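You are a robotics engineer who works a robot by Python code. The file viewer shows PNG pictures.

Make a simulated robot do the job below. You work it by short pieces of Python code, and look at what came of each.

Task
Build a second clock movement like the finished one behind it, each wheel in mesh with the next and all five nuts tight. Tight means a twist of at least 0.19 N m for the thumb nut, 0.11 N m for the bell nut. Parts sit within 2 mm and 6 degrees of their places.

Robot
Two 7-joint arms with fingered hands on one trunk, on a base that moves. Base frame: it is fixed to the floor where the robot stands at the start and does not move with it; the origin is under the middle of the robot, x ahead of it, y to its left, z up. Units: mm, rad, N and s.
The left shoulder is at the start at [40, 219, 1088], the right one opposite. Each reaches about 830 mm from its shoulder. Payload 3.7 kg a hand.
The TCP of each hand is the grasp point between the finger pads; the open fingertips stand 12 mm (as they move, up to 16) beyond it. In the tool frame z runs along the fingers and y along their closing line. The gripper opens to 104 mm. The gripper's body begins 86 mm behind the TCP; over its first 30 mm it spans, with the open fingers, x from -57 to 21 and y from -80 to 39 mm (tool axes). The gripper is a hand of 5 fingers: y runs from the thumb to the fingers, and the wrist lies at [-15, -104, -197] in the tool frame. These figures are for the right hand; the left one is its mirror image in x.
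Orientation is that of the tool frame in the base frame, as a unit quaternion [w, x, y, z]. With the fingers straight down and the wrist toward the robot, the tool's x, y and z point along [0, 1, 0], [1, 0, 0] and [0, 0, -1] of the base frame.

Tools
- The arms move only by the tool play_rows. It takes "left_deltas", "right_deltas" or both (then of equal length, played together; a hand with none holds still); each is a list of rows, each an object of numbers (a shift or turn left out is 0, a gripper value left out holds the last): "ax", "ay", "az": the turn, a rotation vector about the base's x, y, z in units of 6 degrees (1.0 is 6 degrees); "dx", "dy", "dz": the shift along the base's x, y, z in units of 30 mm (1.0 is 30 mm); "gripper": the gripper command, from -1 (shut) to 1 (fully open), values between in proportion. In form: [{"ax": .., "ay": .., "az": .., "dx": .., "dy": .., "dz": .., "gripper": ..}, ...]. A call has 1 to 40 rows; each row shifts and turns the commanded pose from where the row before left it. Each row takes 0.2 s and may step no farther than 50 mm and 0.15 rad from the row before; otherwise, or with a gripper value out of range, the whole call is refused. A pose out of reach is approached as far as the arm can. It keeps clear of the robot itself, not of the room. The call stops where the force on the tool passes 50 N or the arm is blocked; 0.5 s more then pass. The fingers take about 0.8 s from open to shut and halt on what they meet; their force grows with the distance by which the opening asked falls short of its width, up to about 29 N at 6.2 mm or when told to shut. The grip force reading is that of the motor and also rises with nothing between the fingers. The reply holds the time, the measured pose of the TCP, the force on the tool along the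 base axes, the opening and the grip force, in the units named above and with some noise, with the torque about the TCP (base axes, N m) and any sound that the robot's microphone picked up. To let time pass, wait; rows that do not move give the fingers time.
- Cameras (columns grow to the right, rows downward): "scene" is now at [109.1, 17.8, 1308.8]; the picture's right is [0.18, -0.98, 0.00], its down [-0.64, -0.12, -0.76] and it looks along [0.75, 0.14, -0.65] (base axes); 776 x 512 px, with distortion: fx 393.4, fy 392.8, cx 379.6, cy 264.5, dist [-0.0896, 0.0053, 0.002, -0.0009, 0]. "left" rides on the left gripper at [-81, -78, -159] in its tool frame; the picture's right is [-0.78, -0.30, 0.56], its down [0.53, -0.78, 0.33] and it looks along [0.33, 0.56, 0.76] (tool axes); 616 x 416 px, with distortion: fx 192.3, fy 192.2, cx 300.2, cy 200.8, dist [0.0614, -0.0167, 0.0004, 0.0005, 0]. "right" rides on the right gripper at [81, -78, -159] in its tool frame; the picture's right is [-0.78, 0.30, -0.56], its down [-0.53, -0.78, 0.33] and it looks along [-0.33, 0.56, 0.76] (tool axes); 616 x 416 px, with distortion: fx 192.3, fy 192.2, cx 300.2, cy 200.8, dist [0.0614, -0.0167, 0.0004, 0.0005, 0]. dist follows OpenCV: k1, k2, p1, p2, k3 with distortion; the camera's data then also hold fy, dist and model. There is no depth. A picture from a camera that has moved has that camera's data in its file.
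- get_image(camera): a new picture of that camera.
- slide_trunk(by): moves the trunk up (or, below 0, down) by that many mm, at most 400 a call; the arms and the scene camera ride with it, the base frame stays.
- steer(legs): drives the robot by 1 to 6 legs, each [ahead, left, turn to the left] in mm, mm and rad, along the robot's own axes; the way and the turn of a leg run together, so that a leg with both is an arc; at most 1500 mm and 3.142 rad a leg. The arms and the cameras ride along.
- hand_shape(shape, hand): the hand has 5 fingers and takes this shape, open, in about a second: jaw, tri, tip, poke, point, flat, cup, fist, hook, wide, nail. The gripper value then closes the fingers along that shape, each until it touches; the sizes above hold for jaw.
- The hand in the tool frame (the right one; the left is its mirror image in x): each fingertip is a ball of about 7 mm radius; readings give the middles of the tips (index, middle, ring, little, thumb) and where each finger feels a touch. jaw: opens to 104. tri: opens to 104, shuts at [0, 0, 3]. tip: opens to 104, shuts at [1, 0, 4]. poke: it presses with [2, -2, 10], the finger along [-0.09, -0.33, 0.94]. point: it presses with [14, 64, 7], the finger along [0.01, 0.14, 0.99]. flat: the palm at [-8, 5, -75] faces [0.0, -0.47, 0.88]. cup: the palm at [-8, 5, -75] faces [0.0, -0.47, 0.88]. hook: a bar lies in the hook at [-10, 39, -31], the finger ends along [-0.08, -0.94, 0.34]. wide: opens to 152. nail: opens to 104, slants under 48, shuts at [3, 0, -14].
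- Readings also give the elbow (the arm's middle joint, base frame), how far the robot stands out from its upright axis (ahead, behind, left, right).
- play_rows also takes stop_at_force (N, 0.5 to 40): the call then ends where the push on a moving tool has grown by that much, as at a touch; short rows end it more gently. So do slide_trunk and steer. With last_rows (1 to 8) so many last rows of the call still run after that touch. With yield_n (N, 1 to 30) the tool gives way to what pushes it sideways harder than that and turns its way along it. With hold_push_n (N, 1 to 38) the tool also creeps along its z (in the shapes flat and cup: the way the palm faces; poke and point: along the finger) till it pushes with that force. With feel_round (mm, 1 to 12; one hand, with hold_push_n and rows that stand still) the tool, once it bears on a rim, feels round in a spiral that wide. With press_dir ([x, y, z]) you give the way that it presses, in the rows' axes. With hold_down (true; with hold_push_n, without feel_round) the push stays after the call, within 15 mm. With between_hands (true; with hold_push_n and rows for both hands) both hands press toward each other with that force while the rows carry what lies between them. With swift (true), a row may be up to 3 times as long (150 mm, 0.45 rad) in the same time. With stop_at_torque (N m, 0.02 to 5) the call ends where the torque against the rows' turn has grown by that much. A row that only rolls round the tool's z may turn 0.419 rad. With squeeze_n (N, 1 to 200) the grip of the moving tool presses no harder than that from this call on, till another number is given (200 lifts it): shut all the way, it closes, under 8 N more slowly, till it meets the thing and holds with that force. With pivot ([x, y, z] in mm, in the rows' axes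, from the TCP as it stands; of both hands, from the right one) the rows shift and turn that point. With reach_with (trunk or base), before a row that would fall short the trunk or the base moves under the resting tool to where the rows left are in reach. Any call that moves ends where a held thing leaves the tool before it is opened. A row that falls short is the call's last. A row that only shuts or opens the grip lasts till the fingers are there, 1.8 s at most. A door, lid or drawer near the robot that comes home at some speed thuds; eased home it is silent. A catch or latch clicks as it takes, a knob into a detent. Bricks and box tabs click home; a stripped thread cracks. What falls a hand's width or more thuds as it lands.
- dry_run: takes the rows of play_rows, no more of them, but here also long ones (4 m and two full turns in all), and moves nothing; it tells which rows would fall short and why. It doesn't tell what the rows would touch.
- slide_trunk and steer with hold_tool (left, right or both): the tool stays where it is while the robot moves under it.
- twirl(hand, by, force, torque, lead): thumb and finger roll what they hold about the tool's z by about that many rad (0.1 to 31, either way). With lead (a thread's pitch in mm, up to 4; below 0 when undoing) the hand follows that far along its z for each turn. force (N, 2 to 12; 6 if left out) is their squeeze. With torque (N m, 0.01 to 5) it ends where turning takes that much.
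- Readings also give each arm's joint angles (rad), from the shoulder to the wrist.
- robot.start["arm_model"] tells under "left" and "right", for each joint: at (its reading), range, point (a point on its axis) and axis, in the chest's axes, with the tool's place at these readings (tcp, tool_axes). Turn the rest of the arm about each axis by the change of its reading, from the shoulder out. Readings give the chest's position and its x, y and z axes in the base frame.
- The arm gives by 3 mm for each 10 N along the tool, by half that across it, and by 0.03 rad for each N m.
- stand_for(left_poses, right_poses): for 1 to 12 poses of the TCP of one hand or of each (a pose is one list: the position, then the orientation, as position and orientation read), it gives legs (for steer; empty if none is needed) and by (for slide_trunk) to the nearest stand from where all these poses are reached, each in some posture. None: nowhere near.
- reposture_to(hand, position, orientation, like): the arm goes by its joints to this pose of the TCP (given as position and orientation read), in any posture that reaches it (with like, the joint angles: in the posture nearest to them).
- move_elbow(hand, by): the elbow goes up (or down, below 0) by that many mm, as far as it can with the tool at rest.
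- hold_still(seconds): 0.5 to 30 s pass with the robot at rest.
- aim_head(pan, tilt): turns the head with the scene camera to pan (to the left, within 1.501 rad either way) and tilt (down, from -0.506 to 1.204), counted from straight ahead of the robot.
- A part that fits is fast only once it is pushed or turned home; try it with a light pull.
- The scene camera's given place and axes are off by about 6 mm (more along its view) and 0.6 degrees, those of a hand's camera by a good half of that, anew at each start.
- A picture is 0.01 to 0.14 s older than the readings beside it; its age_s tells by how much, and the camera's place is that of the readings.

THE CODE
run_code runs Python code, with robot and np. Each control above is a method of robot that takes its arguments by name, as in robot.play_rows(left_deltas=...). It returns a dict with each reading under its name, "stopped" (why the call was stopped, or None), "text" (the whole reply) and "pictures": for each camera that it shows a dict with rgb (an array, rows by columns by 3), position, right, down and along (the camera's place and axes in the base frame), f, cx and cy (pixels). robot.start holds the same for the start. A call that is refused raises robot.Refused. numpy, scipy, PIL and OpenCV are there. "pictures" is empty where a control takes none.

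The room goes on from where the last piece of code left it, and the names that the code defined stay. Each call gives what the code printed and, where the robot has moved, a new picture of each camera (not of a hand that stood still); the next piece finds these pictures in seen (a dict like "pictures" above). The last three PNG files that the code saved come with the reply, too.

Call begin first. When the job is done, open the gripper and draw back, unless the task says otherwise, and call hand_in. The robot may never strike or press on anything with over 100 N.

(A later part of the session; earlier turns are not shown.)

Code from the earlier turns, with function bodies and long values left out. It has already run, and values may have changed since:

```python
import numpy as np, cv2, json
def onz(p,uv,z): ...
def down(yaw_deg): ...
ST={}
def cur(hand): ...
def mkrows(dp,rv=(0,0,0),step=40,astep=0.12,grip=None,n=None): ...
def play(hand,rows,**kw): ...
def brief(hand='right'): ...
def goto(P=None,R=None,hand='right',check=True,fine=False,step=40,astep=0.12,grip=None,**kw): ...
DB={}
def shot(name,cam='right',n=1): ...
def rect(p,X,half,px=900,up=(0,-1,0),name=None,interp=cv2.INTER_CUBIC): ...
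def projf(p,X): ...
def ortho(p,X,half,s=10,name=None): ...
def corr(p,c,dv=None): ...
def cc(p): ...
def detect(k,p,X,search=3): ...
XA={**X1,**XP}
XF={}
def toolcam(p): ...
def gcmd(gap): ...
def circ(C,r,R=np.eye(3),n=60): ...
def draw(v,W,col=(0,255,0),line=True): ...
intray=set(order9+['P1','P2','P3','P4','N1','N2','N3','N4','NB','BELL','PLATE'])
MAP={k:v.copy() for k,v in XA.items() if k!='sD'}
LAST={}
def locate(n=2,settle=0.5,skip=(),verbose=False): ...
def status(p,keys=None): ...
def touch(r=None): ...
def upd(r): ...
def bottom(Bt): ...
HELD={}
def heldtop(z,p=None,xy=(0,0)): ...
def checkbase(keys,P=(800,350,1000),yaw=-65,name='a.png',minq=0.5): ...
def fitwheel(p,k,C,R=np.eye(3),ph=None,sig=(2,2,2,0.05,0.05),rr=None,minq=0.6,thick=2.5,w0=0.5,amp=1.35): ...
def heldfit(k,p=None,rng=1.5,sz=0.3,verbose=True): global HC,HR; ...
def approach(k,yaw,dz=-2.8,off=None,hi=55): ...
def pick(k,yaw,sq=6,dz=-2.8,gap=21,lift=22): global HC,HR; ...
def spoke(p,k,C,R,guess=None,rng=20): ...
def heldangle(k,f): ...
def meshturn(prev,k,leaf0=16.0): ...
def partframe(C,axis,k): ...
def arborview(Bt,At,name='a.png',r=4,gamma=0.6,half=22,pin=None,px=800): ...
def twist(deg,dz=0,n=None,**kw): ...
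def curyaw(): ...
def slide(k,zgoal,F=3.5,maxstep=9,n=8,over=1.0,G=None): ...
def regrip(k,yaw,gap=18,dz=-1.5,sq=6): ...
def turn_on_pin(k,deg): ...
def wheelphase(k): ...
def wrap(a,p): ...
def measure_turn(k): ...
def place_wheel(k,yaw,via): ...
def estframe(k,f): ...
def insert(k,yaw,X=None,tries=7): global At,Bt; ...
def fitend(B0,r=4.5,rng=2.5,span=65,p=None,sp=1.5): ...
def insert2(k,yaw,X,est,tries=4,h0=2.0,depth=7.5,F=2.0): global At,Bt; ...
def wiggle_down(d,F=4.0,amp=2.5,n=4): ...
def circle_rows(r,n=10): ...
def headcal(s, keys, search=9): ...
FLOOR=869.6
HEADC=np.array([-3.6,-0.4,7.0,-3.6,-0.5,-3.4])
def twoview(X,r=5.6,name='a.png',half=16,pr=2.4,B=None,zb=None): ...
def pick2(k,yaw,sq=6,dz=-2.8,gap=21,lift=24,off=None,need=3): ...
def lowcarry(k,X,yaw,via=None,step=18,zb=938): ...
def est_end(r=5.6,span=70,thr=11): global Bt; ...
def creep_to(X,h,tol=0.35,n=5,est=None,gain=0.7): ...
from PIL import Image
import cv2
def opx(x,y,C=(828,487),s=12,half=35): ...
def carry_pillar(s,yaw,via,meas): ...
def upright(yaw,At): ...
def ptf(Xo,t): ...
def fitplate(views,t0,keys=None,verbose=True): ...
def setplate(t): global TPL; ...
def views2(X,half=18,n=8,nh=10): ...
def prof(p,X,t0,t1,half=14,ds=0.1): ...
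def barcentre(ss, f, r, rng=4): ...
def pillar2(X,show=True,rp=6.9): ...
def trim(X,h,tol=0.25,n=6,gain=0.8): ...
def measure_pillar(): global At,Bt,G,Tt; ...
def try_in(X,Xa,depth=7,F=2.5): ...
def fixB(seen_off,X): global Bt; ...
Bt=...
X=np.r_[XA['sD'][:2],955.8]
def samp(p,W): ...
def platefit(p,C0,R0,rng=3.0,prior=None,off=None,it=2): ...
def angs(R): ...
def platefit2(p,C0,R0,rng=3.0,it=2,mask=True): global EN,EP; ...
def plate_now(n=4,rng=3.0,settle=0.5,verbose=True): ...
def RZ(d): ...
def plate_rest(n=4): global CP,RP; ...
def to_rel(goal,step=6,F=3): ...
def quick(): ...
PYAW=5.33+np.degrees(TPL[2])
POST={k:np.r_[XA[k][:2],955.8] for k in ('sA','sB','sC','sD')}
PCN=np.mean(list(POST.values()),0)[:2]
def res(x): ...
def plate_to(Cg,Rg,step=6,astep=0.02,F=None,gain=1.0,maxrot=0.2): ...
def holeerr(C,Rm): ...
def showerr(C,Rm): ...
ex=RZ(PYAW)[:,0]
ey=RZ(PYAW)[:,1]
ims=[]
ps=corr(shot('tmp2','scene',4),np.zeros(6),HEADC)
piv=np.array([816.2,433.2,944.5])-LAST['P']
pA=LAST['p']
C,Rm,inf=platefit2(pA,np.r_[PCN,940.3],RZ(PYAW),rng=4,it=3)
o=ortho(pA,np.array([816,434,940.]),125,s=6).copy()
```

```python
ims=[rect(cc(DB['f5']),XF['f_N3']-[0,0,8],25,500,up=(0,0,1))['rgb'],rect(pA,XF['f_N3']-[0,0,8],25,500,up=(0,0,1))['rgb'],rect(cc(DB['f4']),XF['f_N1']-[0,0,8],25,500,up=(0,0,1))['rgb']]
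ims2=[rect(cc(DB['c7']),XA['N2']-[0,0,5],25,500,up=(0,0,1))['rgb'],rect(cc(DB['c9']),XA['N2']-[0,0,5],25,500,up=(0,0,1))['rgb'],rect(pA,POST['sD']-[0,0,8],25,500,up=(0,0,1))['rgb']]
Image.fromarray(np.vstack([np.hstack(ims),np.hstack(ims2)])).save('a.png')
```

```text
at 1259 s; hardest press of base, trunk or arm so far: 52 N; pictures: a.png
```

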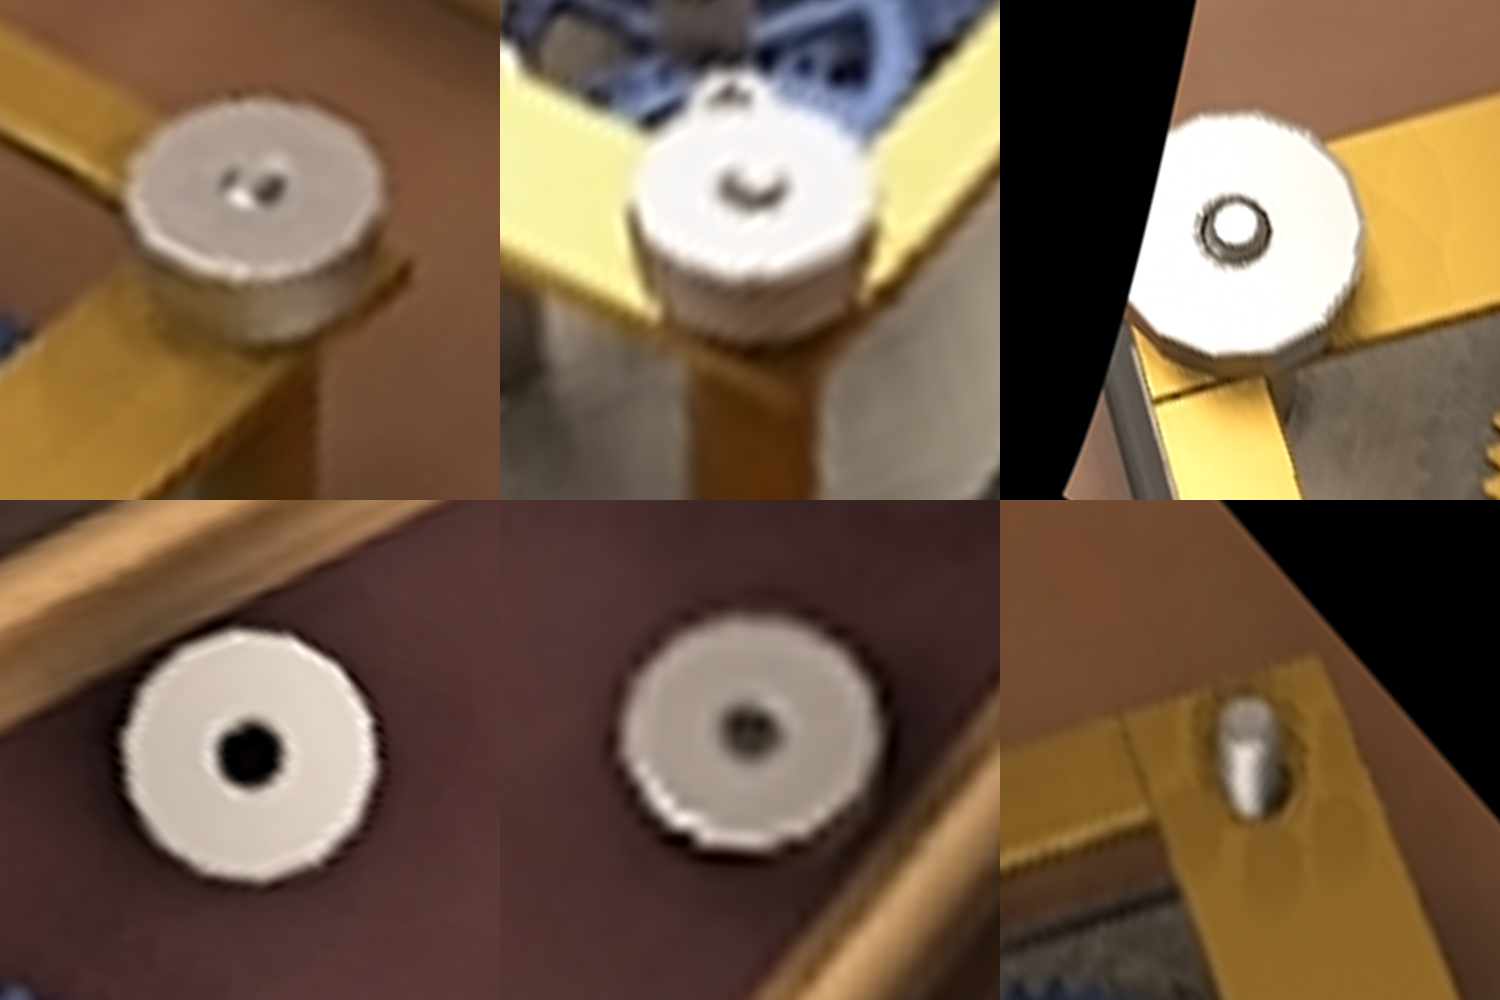

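```python
for k in ('a_ANC','sA','sB','sC','sD'): MAP.pop(k,None)
upd(robot.hand_shape(shape='tip',hand='right'))
for g in (44,36,30,24,16):
    play('right',mkrows([0,0,0],grip=gcmd(g),n=3),squeeze_n=8); upd(robot.hold_still(seconds=0.5)); print(g,ST['right_finger_gap'],ST['right_fingertips'])
play('right',mkrows([0,0,0],grip=gcmd(36),n=3))
print(ST['text'])
```

```text
44 42.3 [[-0.3, 28.7, 4.0], [-8.7, -3.9, -45.8], [-24.5, -7.3, -54.7], [-35.6, -8.2, -60.9], [-0.1, -29.8, 2.9]]
36 38.5 [[0.1, 24.8, 3.7], [-8.7, -3.9, -45.8], [-24.5, -7.3, -54.7], [-36.3, -8.0, -60.8], [-0.7, -25.7, 2.7]]
30 28.7 [[0.0, 21.8, 3.4], [-8.7, -3.9, -45.8], [-24.5, -7.3, -54.7], [-37.7, -7.9, -61.4], [0.2, -22.5, 3.0]]
24 24.8 [[1.4, 19.1, 4.6], [-7.3, -3.4, -46.6], [-25.3, -6.9, -55.4], [-35.7, -8.0, -61.5], [0.0, -20.0, 3.2]]
16 19.1 [[0.8, 14.5, 3.1], [-8.4, -4.5, -47.0], [-24.7, -7.2, -54.9], [-37.5, -8.1, -61.4], [0.4, -15.2, 3.2]]
time: 1269.9
left_position: [1056.2, 680.3, 1277.0]
left_orientation: [0.737, 0.546, 0.186, 0.352]
left_ft_force: [0.6, -0.6, 0.5]
left_mean force: [0.04, -0.04, -0.15]
left_ft_torque: [0.03, 0.0, 0.02]
left_finger_gap: 103.9
left_finger_force: 0.1
left_shape: jaw
left_fingertips: [[-5.9, 58.1, 3.0], [11.2, 59.2, 4.0], [28.6, 59.8, -0.1], [43.6, 56.9, -19.0], [0.5, -59.1, 2.0]]
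left_joint angles: [0.251, -0.021, 0.024, 2.307, -1.6, 0.122, 1.504]
left_elbow: [826.3, 912.5, 887.6]
right_position: [776.5, 356.2, 1024.9]
right_orientation: [-0.002, 0.987, 0.161, -0.001]
right_ft_force: [-1.0, -0.5, -0.3]
right_mean force: [-0.06, -0.09, -0.11]
right_ft_torque: [-0.01, 0.02, 0.01]
right_finger_gap: 38.1
right_finger_force: 0.1
right_shape: tip
right_fingertips: [[-0.3, 24.7, 4.3], [-8.4, -4.5, -47.0], [-24.7, -7.2, -54.9], [-37.5, -8.1, -61.4], [-0.3, -25.8, 2.3]]
right_joint angles: [2.007, 0.853, -2.0, 2.009, 1.143, -1.374, 1.669]
right_elbow: [427.9, 372.5, 1274.2]
right joints allow a turn about the tool's z of: [2.094, -4.014]
trunk travel left (down, up): [-424.0, 47.0]
robot x, y, heading: [574.9, 863.6, -0.786]
stands out: [551.0, 327.0, 296.0, 497.0]
chest position: [590.5, 876.3, 1188.8]
chest axes: [[0.7054, -0.7088, -0.0017], [0.7087, 0.7053, -0.0173], [0.0135, 0.011, 0.9998]]
head pan, tilt: [-0.48, 0.827]
hardest press of base, trunk or arm so far: 52 N
stops so far: 6, the hardest at 52 N
at 1270 s; hardest press of base, trunk or arm so far: 52 N; pictures: scene, right
```

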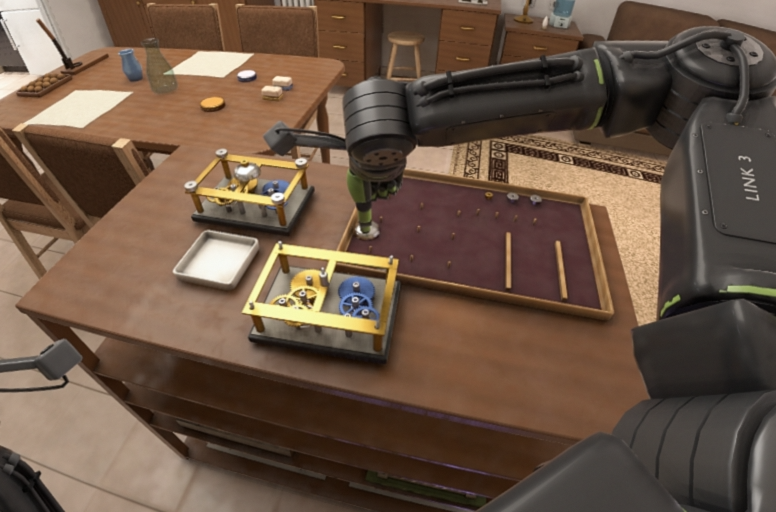

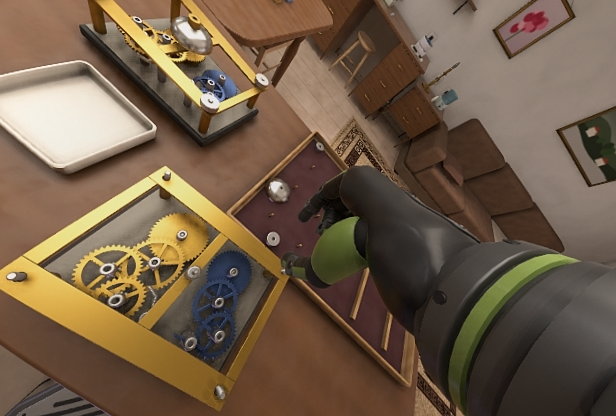

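```python
k='N2'
ok=goto([765,315,1010],down(4),astep=0.12) and goto(np.r_[XA[k][:2],925],down(4),step=20)
locate(n=5,verbose=True); print(list(LAST['ob']))
d=detect(k,LAST['p'],MAP[k],3); print(d)
o=ortho(LAST['p'],MAP[k],40,s=12)
Image.fromarray(o).save('a.png')
```

```text
loc [762.2 307.  925.6] read [760.6 307.6 925.4] cam [763.5 307.1 925.7] n 6 rms 0.30
['N2', 'a_B2', 'a_G3', 'a_B3', 'a_G4', 'a_FLY']
(array([276.7, 243.2]), 0.9629282355308533, array([760.9, 307.1, 880.7]))
at 1275 s; hardest press of base, trunk or arm so far: 52 N; pictures: scene, right, a.png
```

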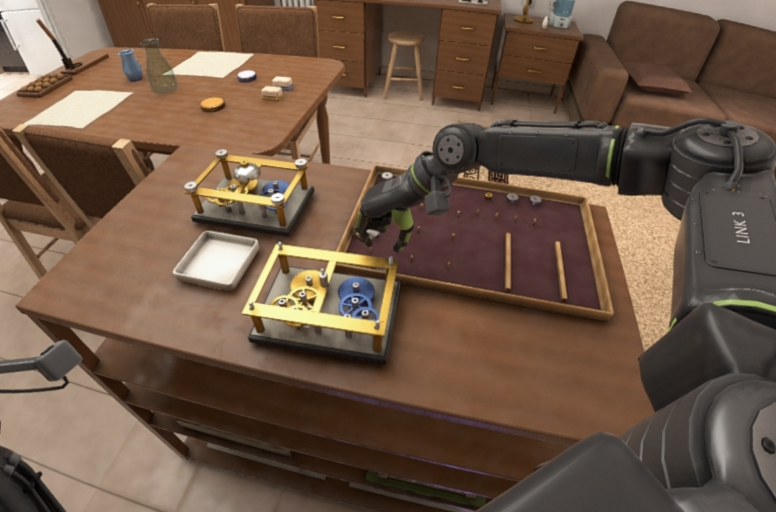

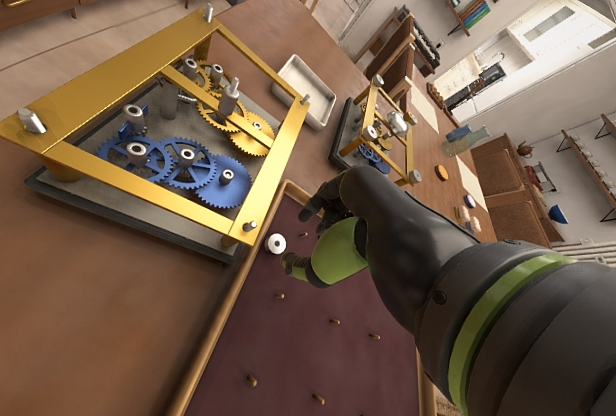

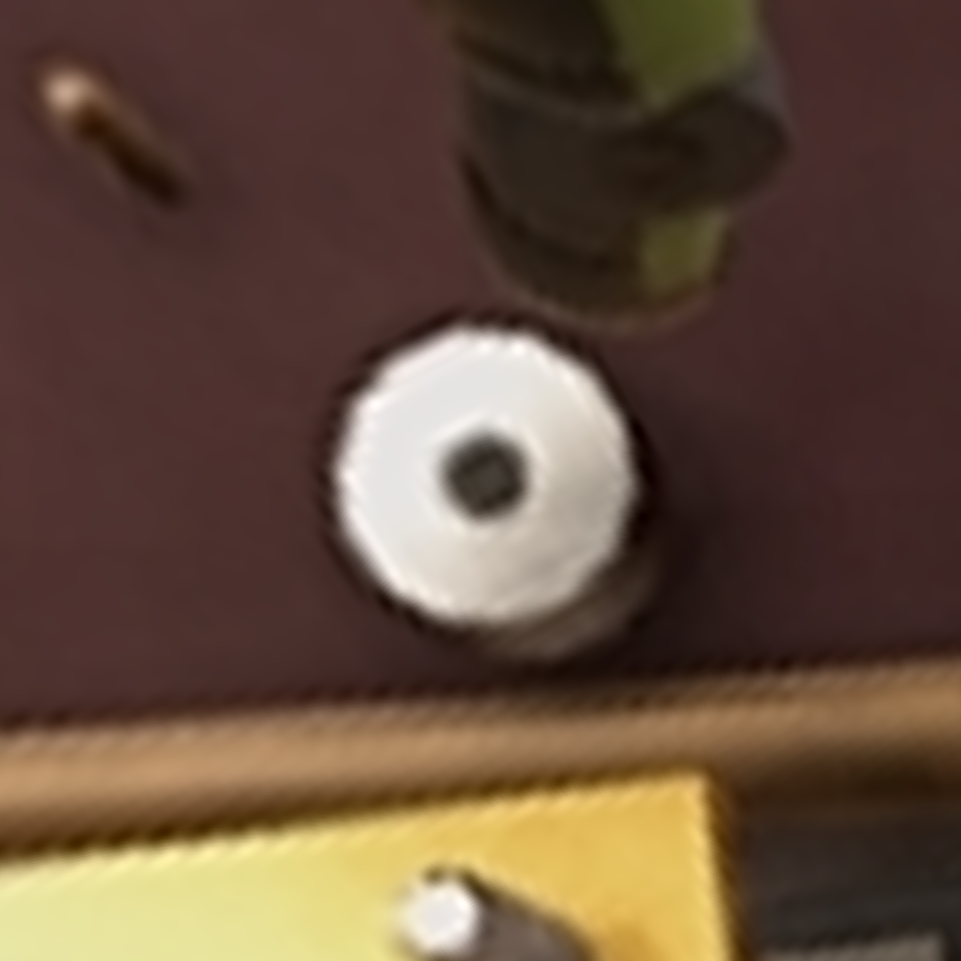

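```python
def nut_rel(k,X=None,n=3):
    locate(n=n)
    X=MAP[k] if X is None else X
    d=detect(k,LAST['p'],X,3)
    T=LAST['R'].T@(d[2]-LAST['P'])
    print('   nut in tool',np.round(T,2).tolist(),'q',round(d[1],2),'loc',len(LAST['ob']),'z',round(LAST['P'][2],1),'read',ST['right_position'][2])
    return T,d[1]
def pick_nut(k,zt=1.3,sq=7,cen=(0.2,-0.5),lift=20):
    for z_,tol in ((16,0.8),(zt,0.45)):
        for i in range(4):
            T,q_=nut_rel(k)
            assert q_>0.7
            e=T-np.array([cen[0],cen[1],z_])
            if np.abs(e[:2]).max()<tol and abs(e[2])<tol*1.5: break
            play('right',mkrows(LAST['R']@e*(1 if abs(e[2])>2 else 0.85),step=5),stop_at_force=3)
            if ST['stopped']: print(brief(),touch()); break
    print(brief(),touch())
    play('right',mkrows([0,0,0],grip=-1,n=1),squeeze_n=sq)
    upd(robot.hold_still(seconds=0.8))
    print(brief(),touch())
    tc=touch()
    if not tc or sum(t is not None for t in tc)<2: return False
    T,q_=nut_rel(k)
    HELD.update(k=k,top=T)
    MAP.pop(k,None); intray.discard(k)
    play('right',mkrows([0,0,lift],step=5))
    upd(robot.hold_still(seconds=0.5))
    print(brief(),touch())
    return True
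print(pick_nut('N2'))
def heldview(name='a.png',half=25,marks=()):
    tc=toolcam(LAST['p'])
    v=rect(tc,HELD['top']+[0,0,4],half,700,up=(0,0,-1))
    for C_,r_ in marks: draw(v,circ(C_,r_))
    Image.fromarray(v['rgb']).save(name)
locate(n=5)
heldview(marks=[(HELD['top'],12.3),(HELD['top']+[0,0,10.8],12.3)])
```

```text
nut in tool [0.13, -1.38, 44.96] q 0.96 loc 6 z 925.7 read 925.5
   nut in tool [-2.15, -1.0, 17.99] q 0.78 loc 1 z 898.7 read 896.4
   nut in tool [0.86, -0.63, 14.0] q 0.65 loc 5 z 894.7 read 893.2
Traceback (most recent call last):
  File "code181", line 30, in <module>
    print(pick_nut('N2'))
          ~~~~~~~~^^^^^^
  File "code181", line 12, in pick_nut
    assert q_>0.7
           ^^^^^^
AssertionError
at 1279 s; hardest press of base, trunk or arm so far: 52 N; pictures: scene, right
```

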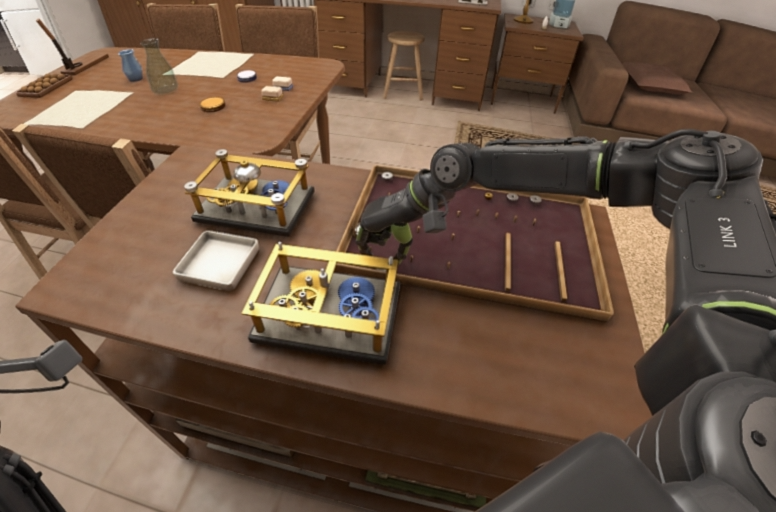

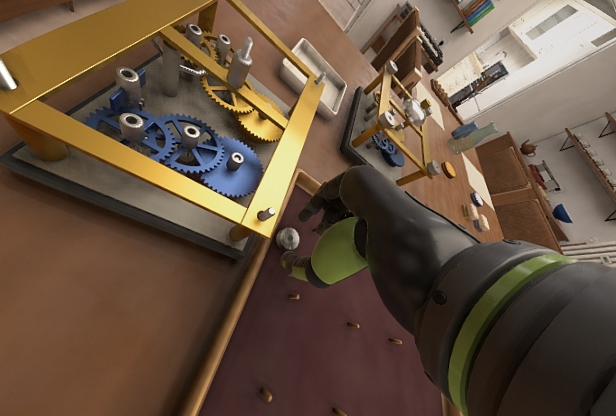

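```python
locate(n=6)
v=rect(LAST['p'],MAP['N2']-[0,0,4],25,700,up=(0,0,1))
v['rgb']=(255*(v['rgb']/255.)**0.6).astype(np.uint8)
v2=dict(v); v2['rgb']=v['rgb'].copy()
draw(v2,circ(MAP['N2'],12.3)); draw(v2,circ(MAP['N2'],3.3)); draw(v2,circ(MAP['N2']-[0,0,11],12.3),(255,0,0))
Image.fromarray(np.hstack([v['rgb'],v2['rgb']])).save('a.png')
```

```text
at 1280 s; hardest press of base, trunk or arm so far: 52 N; pictures: scene, a.png
```

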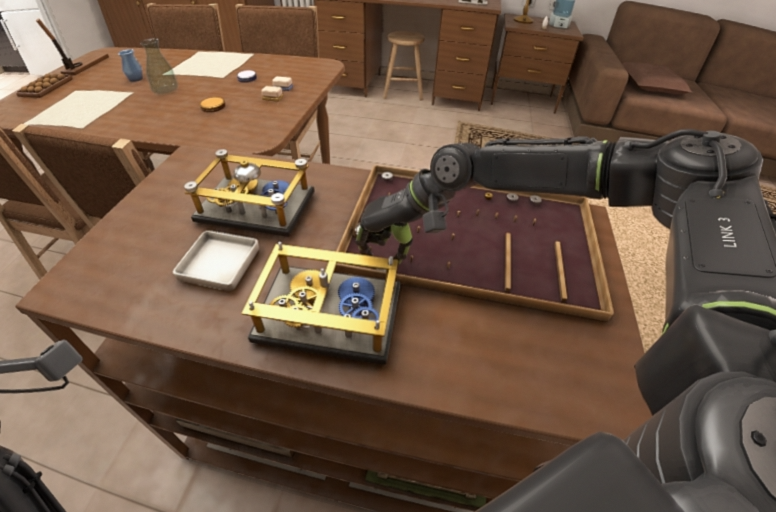

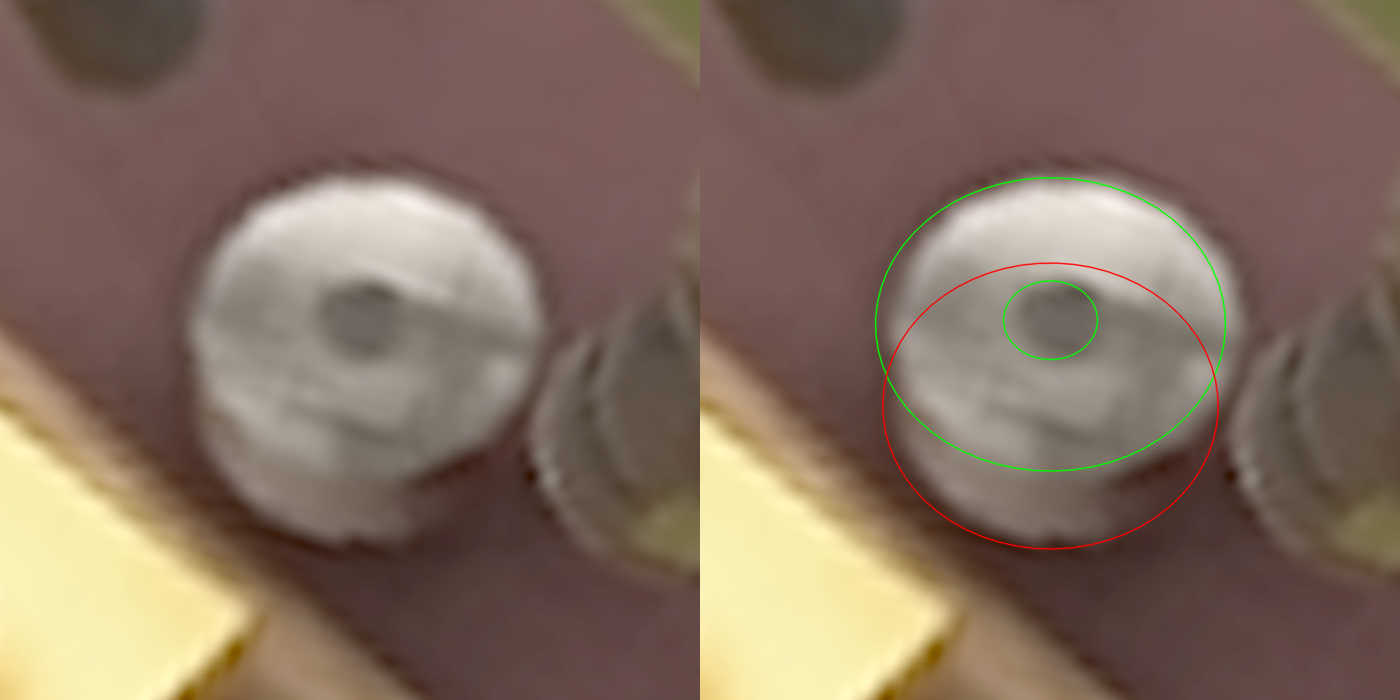

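```python
def rimfit(p,X,r,rng=3.0,Rm=np.eye(3),rin=None,w_in=0.25,rvec=False):
    # best centre of a circle of radius r on the plane through X (axes Rm[:,0],Rm[:,1])
    ds=0.2; half=r+rng+3; g=np.arange(-half,half+1e-6,ds)
    W=X+g[None,:,None]*Rm[:,0]+g[:,None,None]*Rm[:,1]
    im=samp(p,W); im=255*(np.clip(im,0,255)/255.)**0.6
    im=cv2.GaussianBlur(im.astype(np.float32),(0,0),1.5)
    gx=cv2.Sobel(im,cv2.CV_32F,1,0,ksize=3)/8/ds; gy=cv2.Sobel(im,cv2.CV_32F,0,1,ksize=3)/8/ds
    from scipy.ndimage import map_coordinates
    th=np.linspace(0,2*np.pi,48,endpoint=False); c_,s_=np.cos(th),np.sin(th)
    def score(cx,cy):
        tot=0
        for rr,w in ((r,1.0),)+(((rin,w_in),) if rin else ()):
            ix=(cx[:,None]+rr*c_+half)/ds; iy=(cy[:,None]+rr*s_+half)/ds
            m=0
            for ch in range(3):
                a=map_coordinates(gx[...,ch],[iy,ix],order=1)*c_+map_coordinates(gy[...,ch],[iy,ix],order=1)*s_
                m=m+a*a
            tot=tot+w*(m**0.3).mean(1)
        return tot
    a=np.arange(-rng,rng+1e-6,0.3); cx,cy=[v.ravel() for v in np.meshgrid(a,a)]
    sc=score(cx,cy); j=sc.argmax()
    a=np.arange(-0.3,0.31,0.06); dx,dy=[v.ravel() for v in np.meshgrid(a,a)]
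    s2=score(cx[j]+dx,cy[j]+dy); j2=s2.argmax()
    return X+(cx[j]+dx[j2])*Rm[:,0]+(cy[j]+dy[j2])*Rm[:,1], float(s2[j2]/np.median(sc))
for r_ in (11.9,12.1,12.3,12.5): print(r_,rimfit(LAST['p'],MAP['N2'],r_,rin=3.2))
NR={'N1':12.25,'N2':12.25,'N3':12.25,'N4':12.25,'NB':8.0}
def nut_rel(k,X=None,n=3):
    locate(n=n,skip=(k,))
    X=(MAP[k] if X is None else X).copy()
    Xd,q_=rimfit(LAST['p'],X,NR[k],rng=3.5,rin=3.2 if k!='NB' else 2.7)
    T=LAST['R'].T@(Xd-LAST['P'])
    print('   nut in tool',np.round(T,2).tolist(),'q',round(q_,2),'loc',len(LAST['ob']),'z',round(LAST['P'][2],1),'read',ST['right_position'][2])
    return T,q_
nut_rel('N2')
```

```text
11.9 (array([760.6, 306.5, 880.7]), 1.999487267751995)
12.1 (array([760.5, 306.5, 880.7]), 2.106668589982169)
12.3 (array([760.5, 306.5, 880.7]), 2.1313186886094764)
12.5 (array([760.5, 306.6, 880.7]), 2.0892217801147015)
   nut in tool [0.67, -0.89, 13.9] q 2.13 loc 4 z 894.6 read 893.3
at 1280 s; hardest press of base, trunk or arm so far: 52 N; pictures: scene
```

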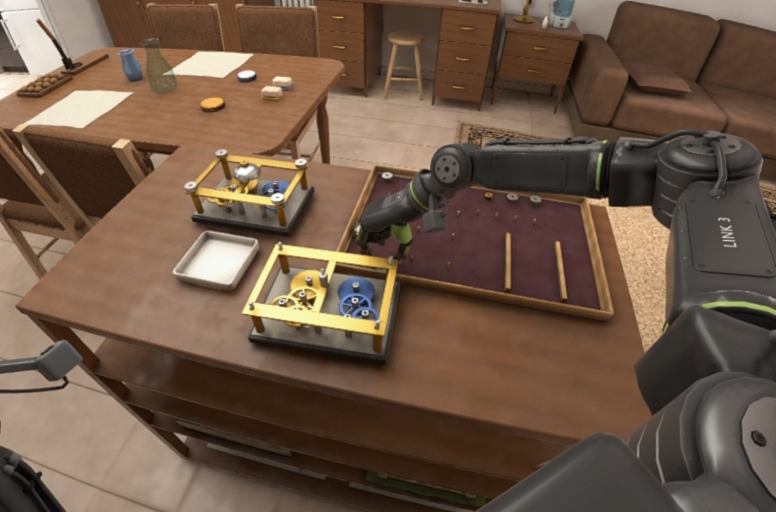

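```python
def pick_nut(k,zt=0.9,sq=7,cen=(0.3,-0.5),lift=20,levels=None):
    for z_,tol in (levels or ((14,0.9),(zt,0.45))):
        for i in range(5):
            T,q_=nut_rel(k)
            assert q_>1.35
            e=T-np.array([cen[0],cen[1],z_])
            if np.abs(e[:2]).max()<tol and abs(e[2])<tol*1.5: break
            play('right',mkrows(LAST['R']@e*(1 if abs(e[2])>2 else 0.85),step=5),stop_at_force=3)
            if ST['stopped']: print(brief(),touch()); break
    print(brief(),touch())
    play('right',mkrows([0,0,0],grip=-1,n=1),squeeze_n=sq)
    upd(robot.hold_still(seconds=0.8))
    print(brief(),touch())
    tc=touch()
    if not tc or sum(t is not None for t in tc)<2: return False
    T,q_=nut_rel(k)
    HELD.update(k=k,top=T)
    MAP.pop(k,None); intray.discard(k)
    play('right',mkrows([0,0,lift],step=5))
    upd(robot.hold_still(seconds=0.5))
    print(brief(),touch())
    return True
print(pick_nut('N2'))
def heldview(name='a.png',half=25,marks=()):
    tc=toolcam(LAST['p'])
    v=rect(tc,HELD['top']+[0,0,4],half,700,up=(0,0,-1))
    v['rgb']=(255*(v['rgb']/255.)**0.6).astype(np.uint8)
    for C_,r_ in marks: draw(v,circ(C_,r_))
    Image.fromarray(v['rgb']).save(name)
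locate(n=5)
Tt,q_=rimfit(toolcam(LAST['p']),HELD['top'],12.25,rin=3.2); print(Tt,q_)
heldview(marks=[(Tt,12.3),(Tt+[0,0,10.8],12.3)])
```

```text
nut in tool [0.72, -0.89, 13.86] q 2.18 loc 4 z 894.6 read 893.2
   nut in tool [0.71, -0.83, 13.86] q 2.16 loc 4 z 894.6 read 893.3
   nut in tool [0.21, -0.58, -0.26] q 2.09 loc 6 z 880.4 read 880.2
   nut in tool [-0.27, -0.6, 1.89] q 2.09 loc 5 z 882.6 read 882.8
   nut in tool [1.04, -0.95, 0.51] q 2.12 loc 5 z 881.2 read 880.9
   nut in tool [-0.11, -0.99, 1.15] q 2.09 loc 5 z 881.9 read 881.5
t=1286.5 right p=[760.4 305.2 881.6] yaw=4.1 z=(0.001,0.001,-1.000) F=[0.0, -0.1, 0.4] T=[-0.01, -0.03, 0.02] gap=38.0 gf=0.1 stop=None None
t=1289.0 right p=[760.8 306.  882.1] yaw=4.1 z=(0.001,0.001,-1.000) F=[0.9, 1.1, 1.8] T=[0.04, -0.01, -0.01] gap=20.6 gf=7.4 stop=None [[0.3, 12.2, 5.2], None, None, None, [-0.3, -13.7, 4.8]]
   nut in tool [-0.12, -0.79, 1.51] q 1.95 loc 5 z 882.2 read 882.1
t=1291.0 right p=[761.4 307.2 901.7] yaw=4.1 z=(0.000,0.000,-1.000) F=[0.0, 0.0, -1.3] T=[0.0, 0.01, 0.03] gap=20.4 gf=7.2 stop=None [[-0.2, 12.2, 5.2], None, None, None, [-0.4, -14.0, 5.0]]
True
[-0.1 -1.3  1.5] 1.8425798377548557
at 1292 s; hardest press of base, trunk or arm so far: 52 N; pictures: scene, right, a.png
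```

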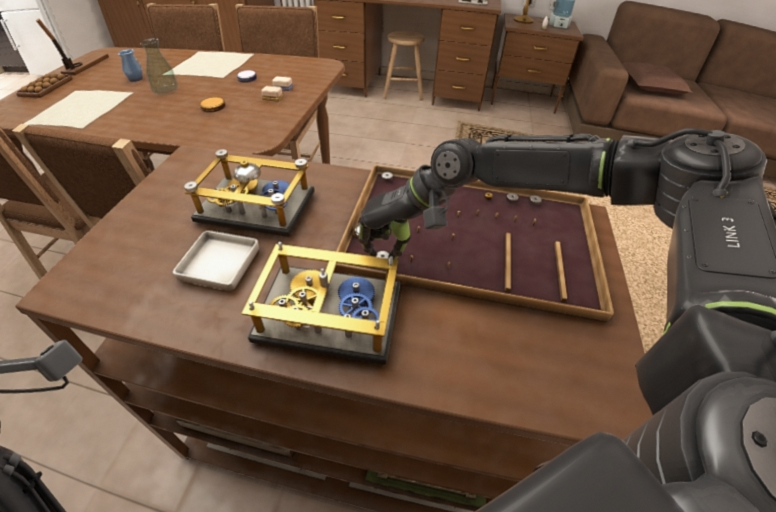

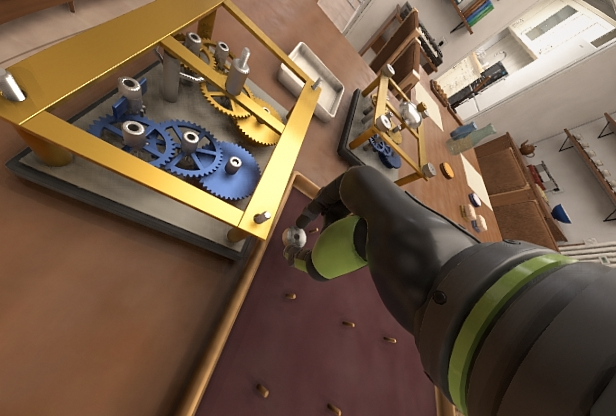

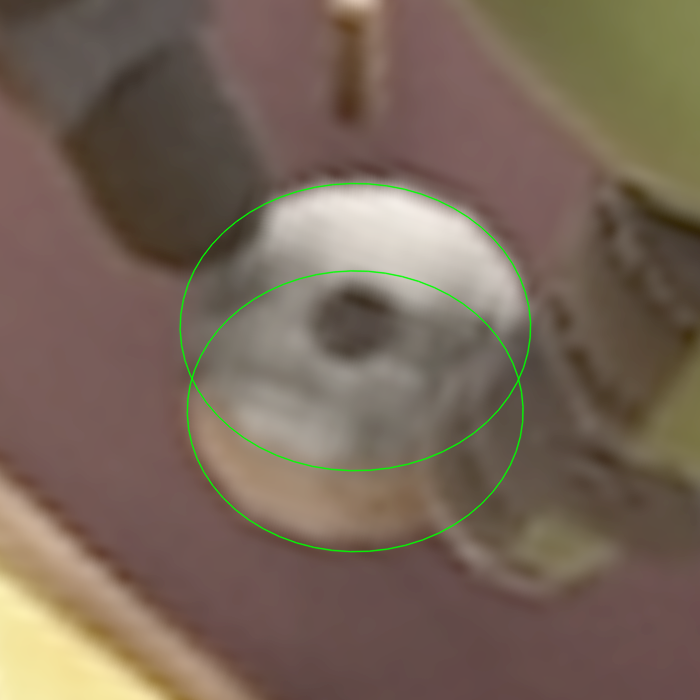

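```python
def nut_hover(s,yaw,h=24,H=10.8):
    global Bt,X
    X=POST[s].copy() if isinstance(s,str) else np.array(s,float)
    Bt=HELD['top']+[0,0,H]
    P,R=cur('right')
    z=X[2]+h+Bt[2]
    ok=True
    if P[2]<z-3: ok=goto([P[0],P[1],z],R,step=14)
    ok=ok and goto(np.r_[X[:2]-(down(yaw)@Bt)[:2],z],down(yaw),step=20,astep=0.09)
    assert ok
    locate(n=6,verbose=True)
    k=HELD['k']
    Tt,q_=rimfit(toolcam(LAST['p']),HELD['top'],NR[k],rng=2.5,rin=3.2 if k!='NB' else 2.7); print('top',Tt,round(q_,2),touch(),list(LAST['ob']))
    Bt=Tt+[0,0,H]
    v=rect(LAST['p'],X+[0,0,10],28,800,up=(0,0,1))
    v['rgb']=(255*(v['rgb']/255.)**0.7).astype(np.uint8)
    draw(v,circ(X,2.0),(255,0,0)); draw(v,circ(X-[0,0,15.5],3.5),(255,0,0))
    draw(v,circ(LAST['P']+LAST['R']@Tt,NR[k])); draw(v,circ(bottom(Bt),NR[k]))
    Image.fromarray(v['rgb']).save('a.png')
nut_hover('sC',4)
```

```text
STOP stopped in row 3 (right hand): the held thing left the tool; the commanded pose is now the measured one
Traceback (most recent call last):
  File "code185", line 20, in <module>
    nut_hover('sC',4)
    ~~~~~~~~~^^^^^^^^
  File "code185", line 10, in nut_hover
    assert ok
           ^^
AssertionError
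at 1295 s; hardest press of base, trunk or arm so far: 52 N; pictures: scene, right
```

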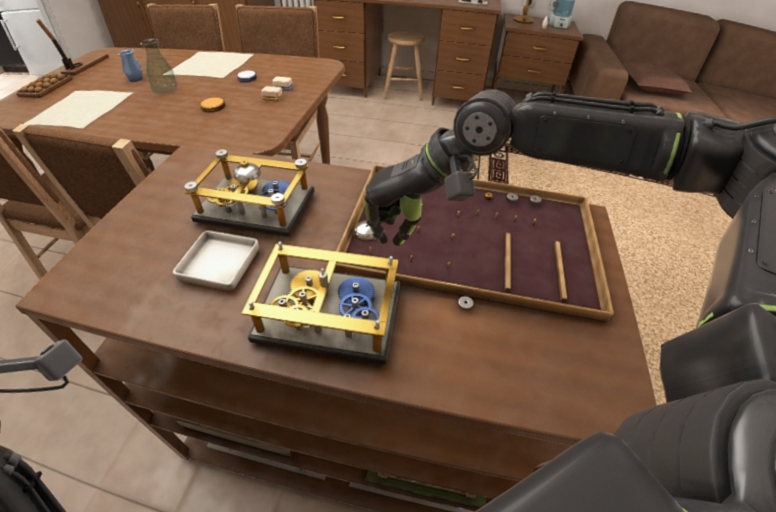

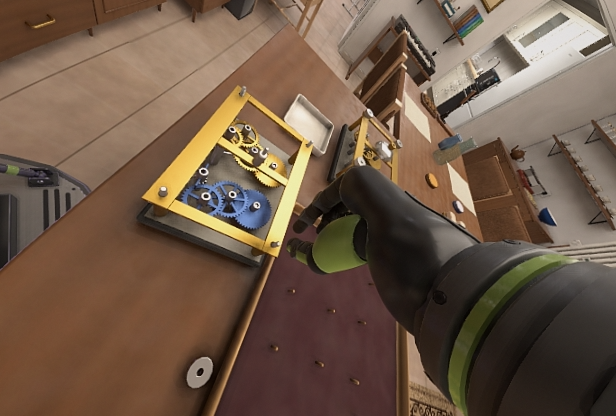

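```python
print(brief()); print([l for l in ST['text'].split('\n') if 'sound' in l or 'hear' in l or 'thud' in l])
pr=cc(seen['right'])
Xn=onz(pr,np.array([199.,372.]),XA['N2'][2]-(FLOOR-863.5)); print(Xn)
upd(robot.hand_shape(shape='nail',hand='right'))
for g in (44,36,30,24,16):
    play('right',mkrows([0,0,0],grip=gcmd(g),n=3),squeeze_n=5); upd(robot.hold_still(seconds=0.5)); print(g,ST['right_finger_gap'],ST['right_fingertips'])
play('right',mkrows([0,0,0],grip=gcmd(36),n=3))
goto([Xn[0]+20,Xn[1]-30,1000],down(4))
locate(n=5,verbose=True)
o=ortho(LAST['p'],Xn,50,s=9)
Image.fromarray(o).save('a.png')
ps=corr(shot('tmp2','scene',4),np.zeros(6),HEADC)
P,R=cur('right')
Image.fromarray(rect(ps,P+[0,0,20],70,700,up=(0,0,1))['rgb']).save('b.png')
```

```text
t=1294.8 right p=[734.  355.8 993.3] yaw=4.0 z=(0.003,-0.003,-1.000) F=[0.2, -0.4, 0.1] T=[0.0, -0.01, 0.01] gap=6.3 gf=0.0 stop=stopped in row 3 (right hand): the held thing left the tool; the commanded pose is now the measured one
['heard: thud']
[598.8 345.2 874.6]
44 43.9 [[0.7, 29.1, -14.7], [-9.2, -4.2, -47.5], [-25.0, -7.3, -54.5], [-36.4, -7.9, -61.8], [0.0, -30.3, -15.0]]
36 36.3 [[1.9, 24.8, -14.8], [-9.2, -4.2, -47.5], [-25.0, -7.3, -54.5], [-36.9, -7.9, -60.9], [0.9, -25.4, -15.3]]
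30 30.3 [[2.8, 22.2, -13.9], [-9.2, -4.2, -47.5], [-25.0, -7.3, -54.5], [-36.3, -7.9, -62.7], [2.1, -23.5, -15.1]]
24 24.3 [[1.7, 18.6, -13.6], [-9.2, -4.2, -47.5], [-25.0, -7.3, -54.5], [-36.3, -7.9, -62.7], [1.9, -18.8, -15.4]]
16 16.6 [[2.7, 14.9, -14.2], [-9.3, -3.4, -46.2], [-25.0, -7.3, -54.5], [-36.3, -7.9, -62.7], [1.9, -16.5, -14.5]]
loc [ 620.6  316.5 1000.7] read [ 618.8  314.6 1000.8] cam [ 622.4  314.8 1000.6] n 4 rms 0.16
at 1310 s; hardest press of base, trunk or arm so far: 52 N; pictures: scene, right, a.png, b.png
```

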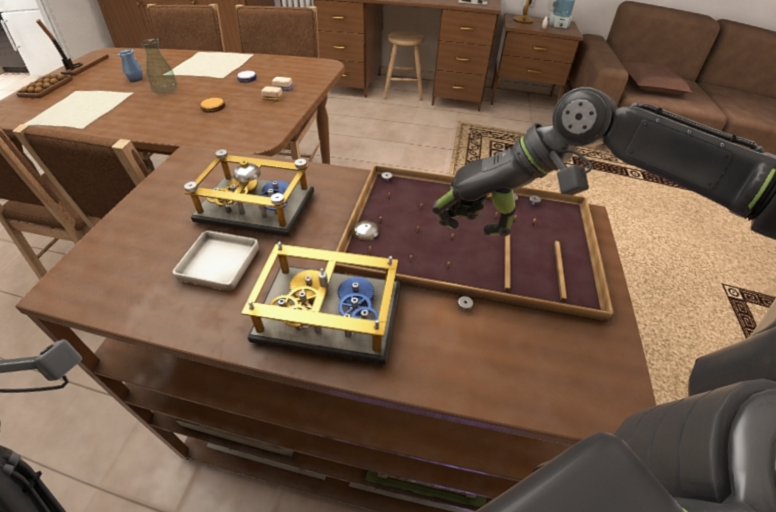

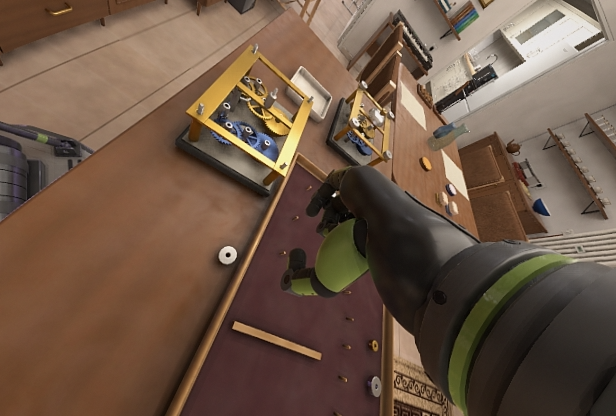

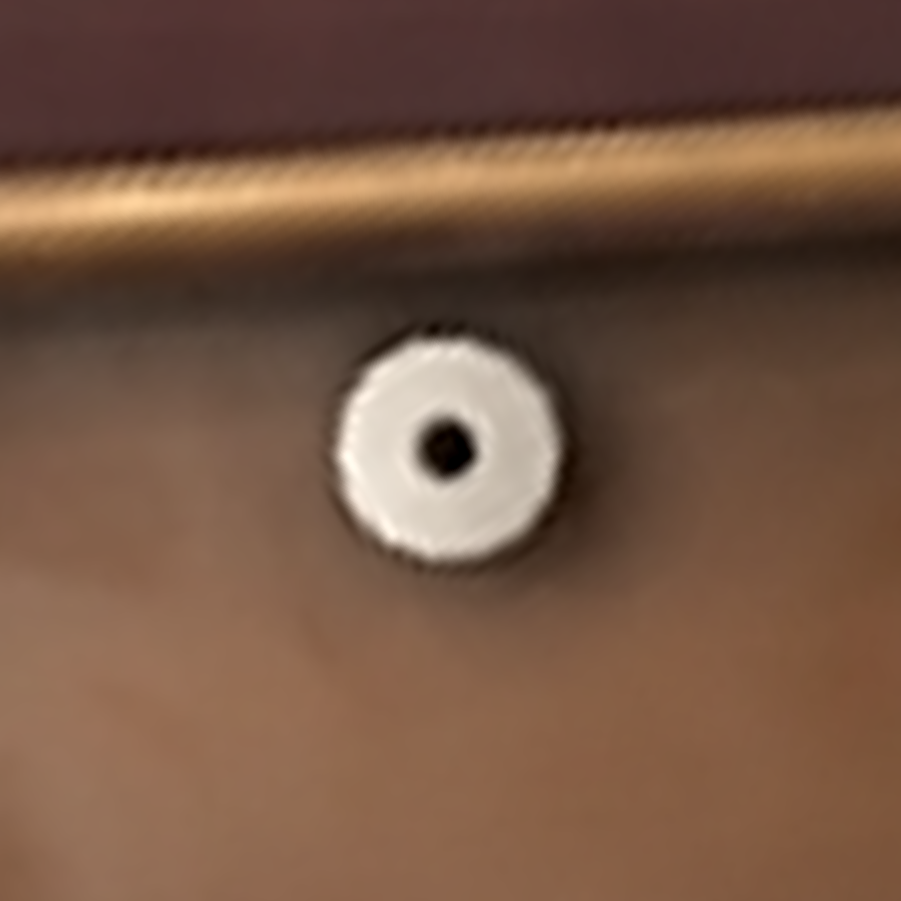

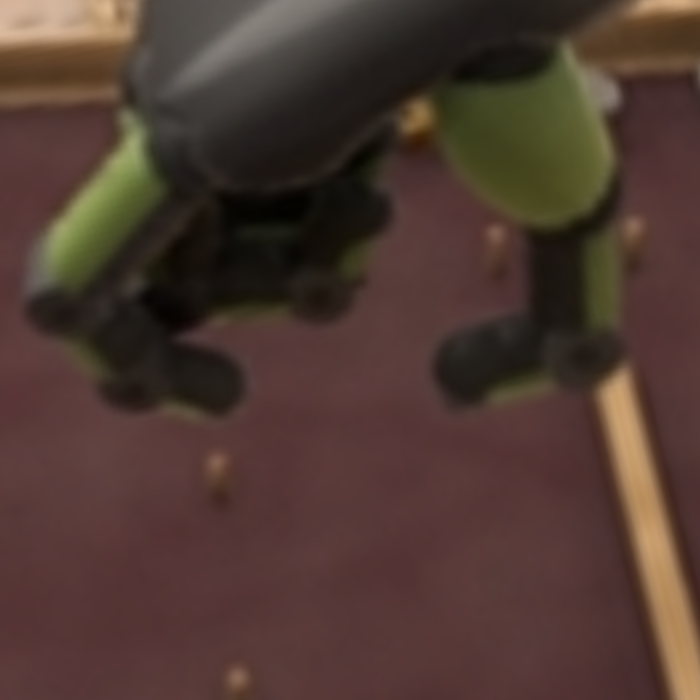

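```python
pB=LAST['p']
goto([Xn[0]-40,Xn[1]+20,990],down(-40),astep=0.12)
locate(n=5,verbose=True); pC=LAST['p']
for z in (872,874,876,878):
    a=rimfit(pB,np.r_[onz(pB,np.ravel(projf(pB,Xn)),z)],12.25,rin=3.2); b=rimfit(pC,a[0],12.25,rin=3.2,rng=4)
    print(z,a,b)
ims=[]
for p_ in (pB,pC):
    ims.append(ortho(p_,np.array([600,330,885.]),40,s=8))
Image.fromarray(np.hstack(ims)).save('a.png')
print(pB['position'],pC['position'])
```

```text
loc [558.7 369.1 990.4] read [558.3 369.  989.5] cam [560.1 368.6 990.5] n 6 rms 0.12
872 (array([599.7, 344.6, 872. ]), 2.2444009938893386) (array([599.6, 344. , 872. ]), 2.2108461594354356)
874 (array([599.3, 345. , 874. ]), 2.2678627268033846) (array([599.2, 344.9, 874. ]), 2.2508561546410775)
876 (array([598.8, 345.3, 876. ]), 2.2846383892023665) (array([598.8, 345.9, 876. ]), 2.2878543932484248)
878 (array([598.3, 345.6, 878. ]), 2.298313762626964) (array([598.4, 346.9, 878. ]), 2.3534342153625802)
[ 531.5  395.2 1166.5] [ 548.8  487.8 1156. ]
at 1312 s; hardest press of base, trunk or arm so far: 52 N; pictures: scene, right, a.png
```

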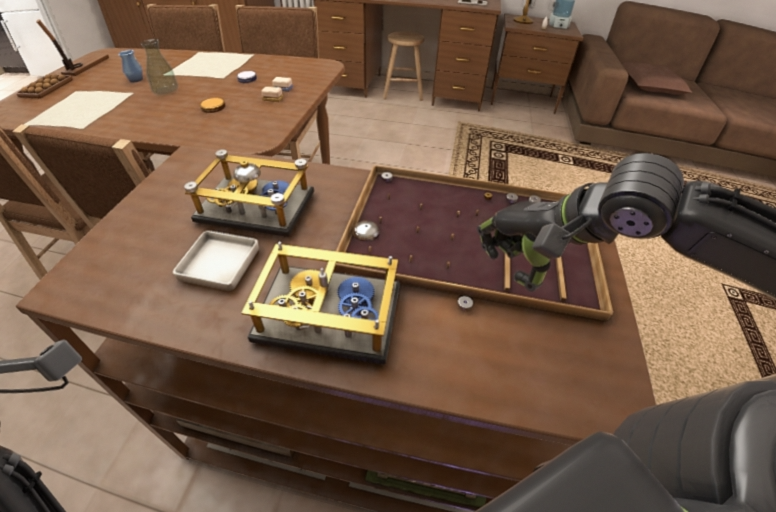

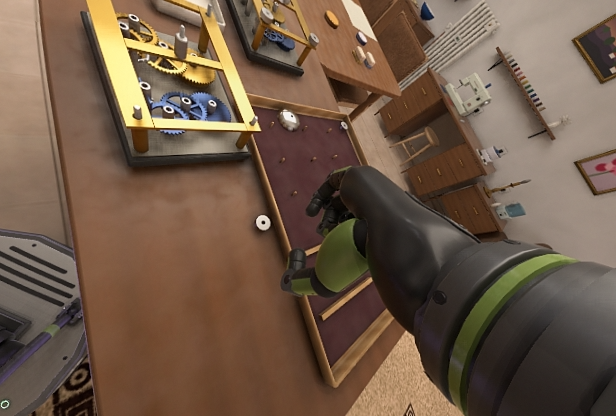

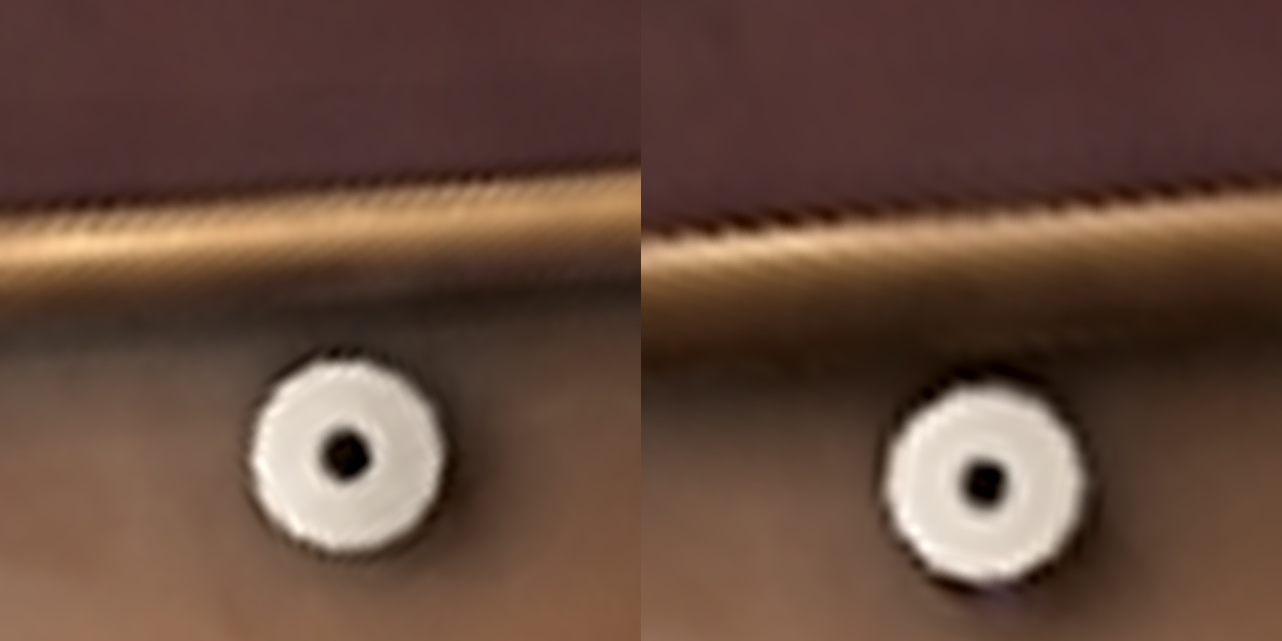

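```python
MAP['N2']=np.array([599.2,345.0,874.4])
upd(robot.hand_shape(shape='tri',hand='right'))
play('right',mkrows([0,0,0],grip=gcmd(36),n=3))
goto([599.2,345,990],down(4),astep=0.12); goto([599.2,345,915],down(4),step=20)
print(pick_nut('N2',zt=0.5,sq=7,cen=(0,0.5),lift=6))
print(ST['right_fingertips'])
```

```text
nut in tool [-1.76, -0.82, 40.42] q 2.7 loc 4 z 914.8 read 914.2
   nut in tool [1.28, 1.24, 15.48] q 3.26 loc 0 z 889.9 read 889.3
   nut in tool [-0.12, 0.48, 15.09] q 2.97 loc 0 z 889.5 read 889.3
   nut in tool [-0.04, 0.48, 15.1] q 3.0 loc 0 z 889.5 read 889.3
   nut in tool [0.77, 0.58, -1.63] q 2.71 loc 3 z 872.8 read 872.2
   nut in tool [0.02, 0.29, 0.37] q 2.76 loc 3 z 874.8 read 874.9
t=1325.0 right p=[598.3 344.8 874.9] yaw=4.0 z=(-0.001,-0.001,-1.000) F=[0.2, -0.7, 0.1] T=[-0.02, 0.01, -0.01] gap=36.8 gf=0.0 stop=None None
t=1327.3 right p=[598.4 345.  874.9] yaw=4.0 z=(-0.001,-0.001,-1.000) F=[0.0, 0.0, -0.2] T=[-0.02, 0.02, -0.01] gap=17.9 gf=5.5 stop=None [[4.6, 10.0, 5.1], [-6.8, 10.0, 4.7], None, None, [-0.1, -13.0, 2.5]]
   nut in tool [-0.36, -1.47, 0.3] q 2.5 loc 2 z 874.7 read 874.9
t=1329.2 right p=[598.  345.1 880.3] yaw=4.0 z=(-0.001,-0.001,-1.000) F=[-0.3, -0.5, -1.2] T=[0.01, -0.04, -0.03] gap=19.5 gf=7.5 stop=None [[5.7, 9.7, 4.2], [-5.7, 9.8, 4.1], None, None, [-1.1, -13.2, 1.5]]
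True
[[9.0, 13.7, 4.2], [-9.0, 13.7, 4.2], [-25.3, -3.6, -65.0], [-37.2, -5.0, -70.0], [-1.3, -19.1, 2.2]]
at 1329 s; hardest press of base, trunk or arm so far: 52 N; pictures: scene, right
```

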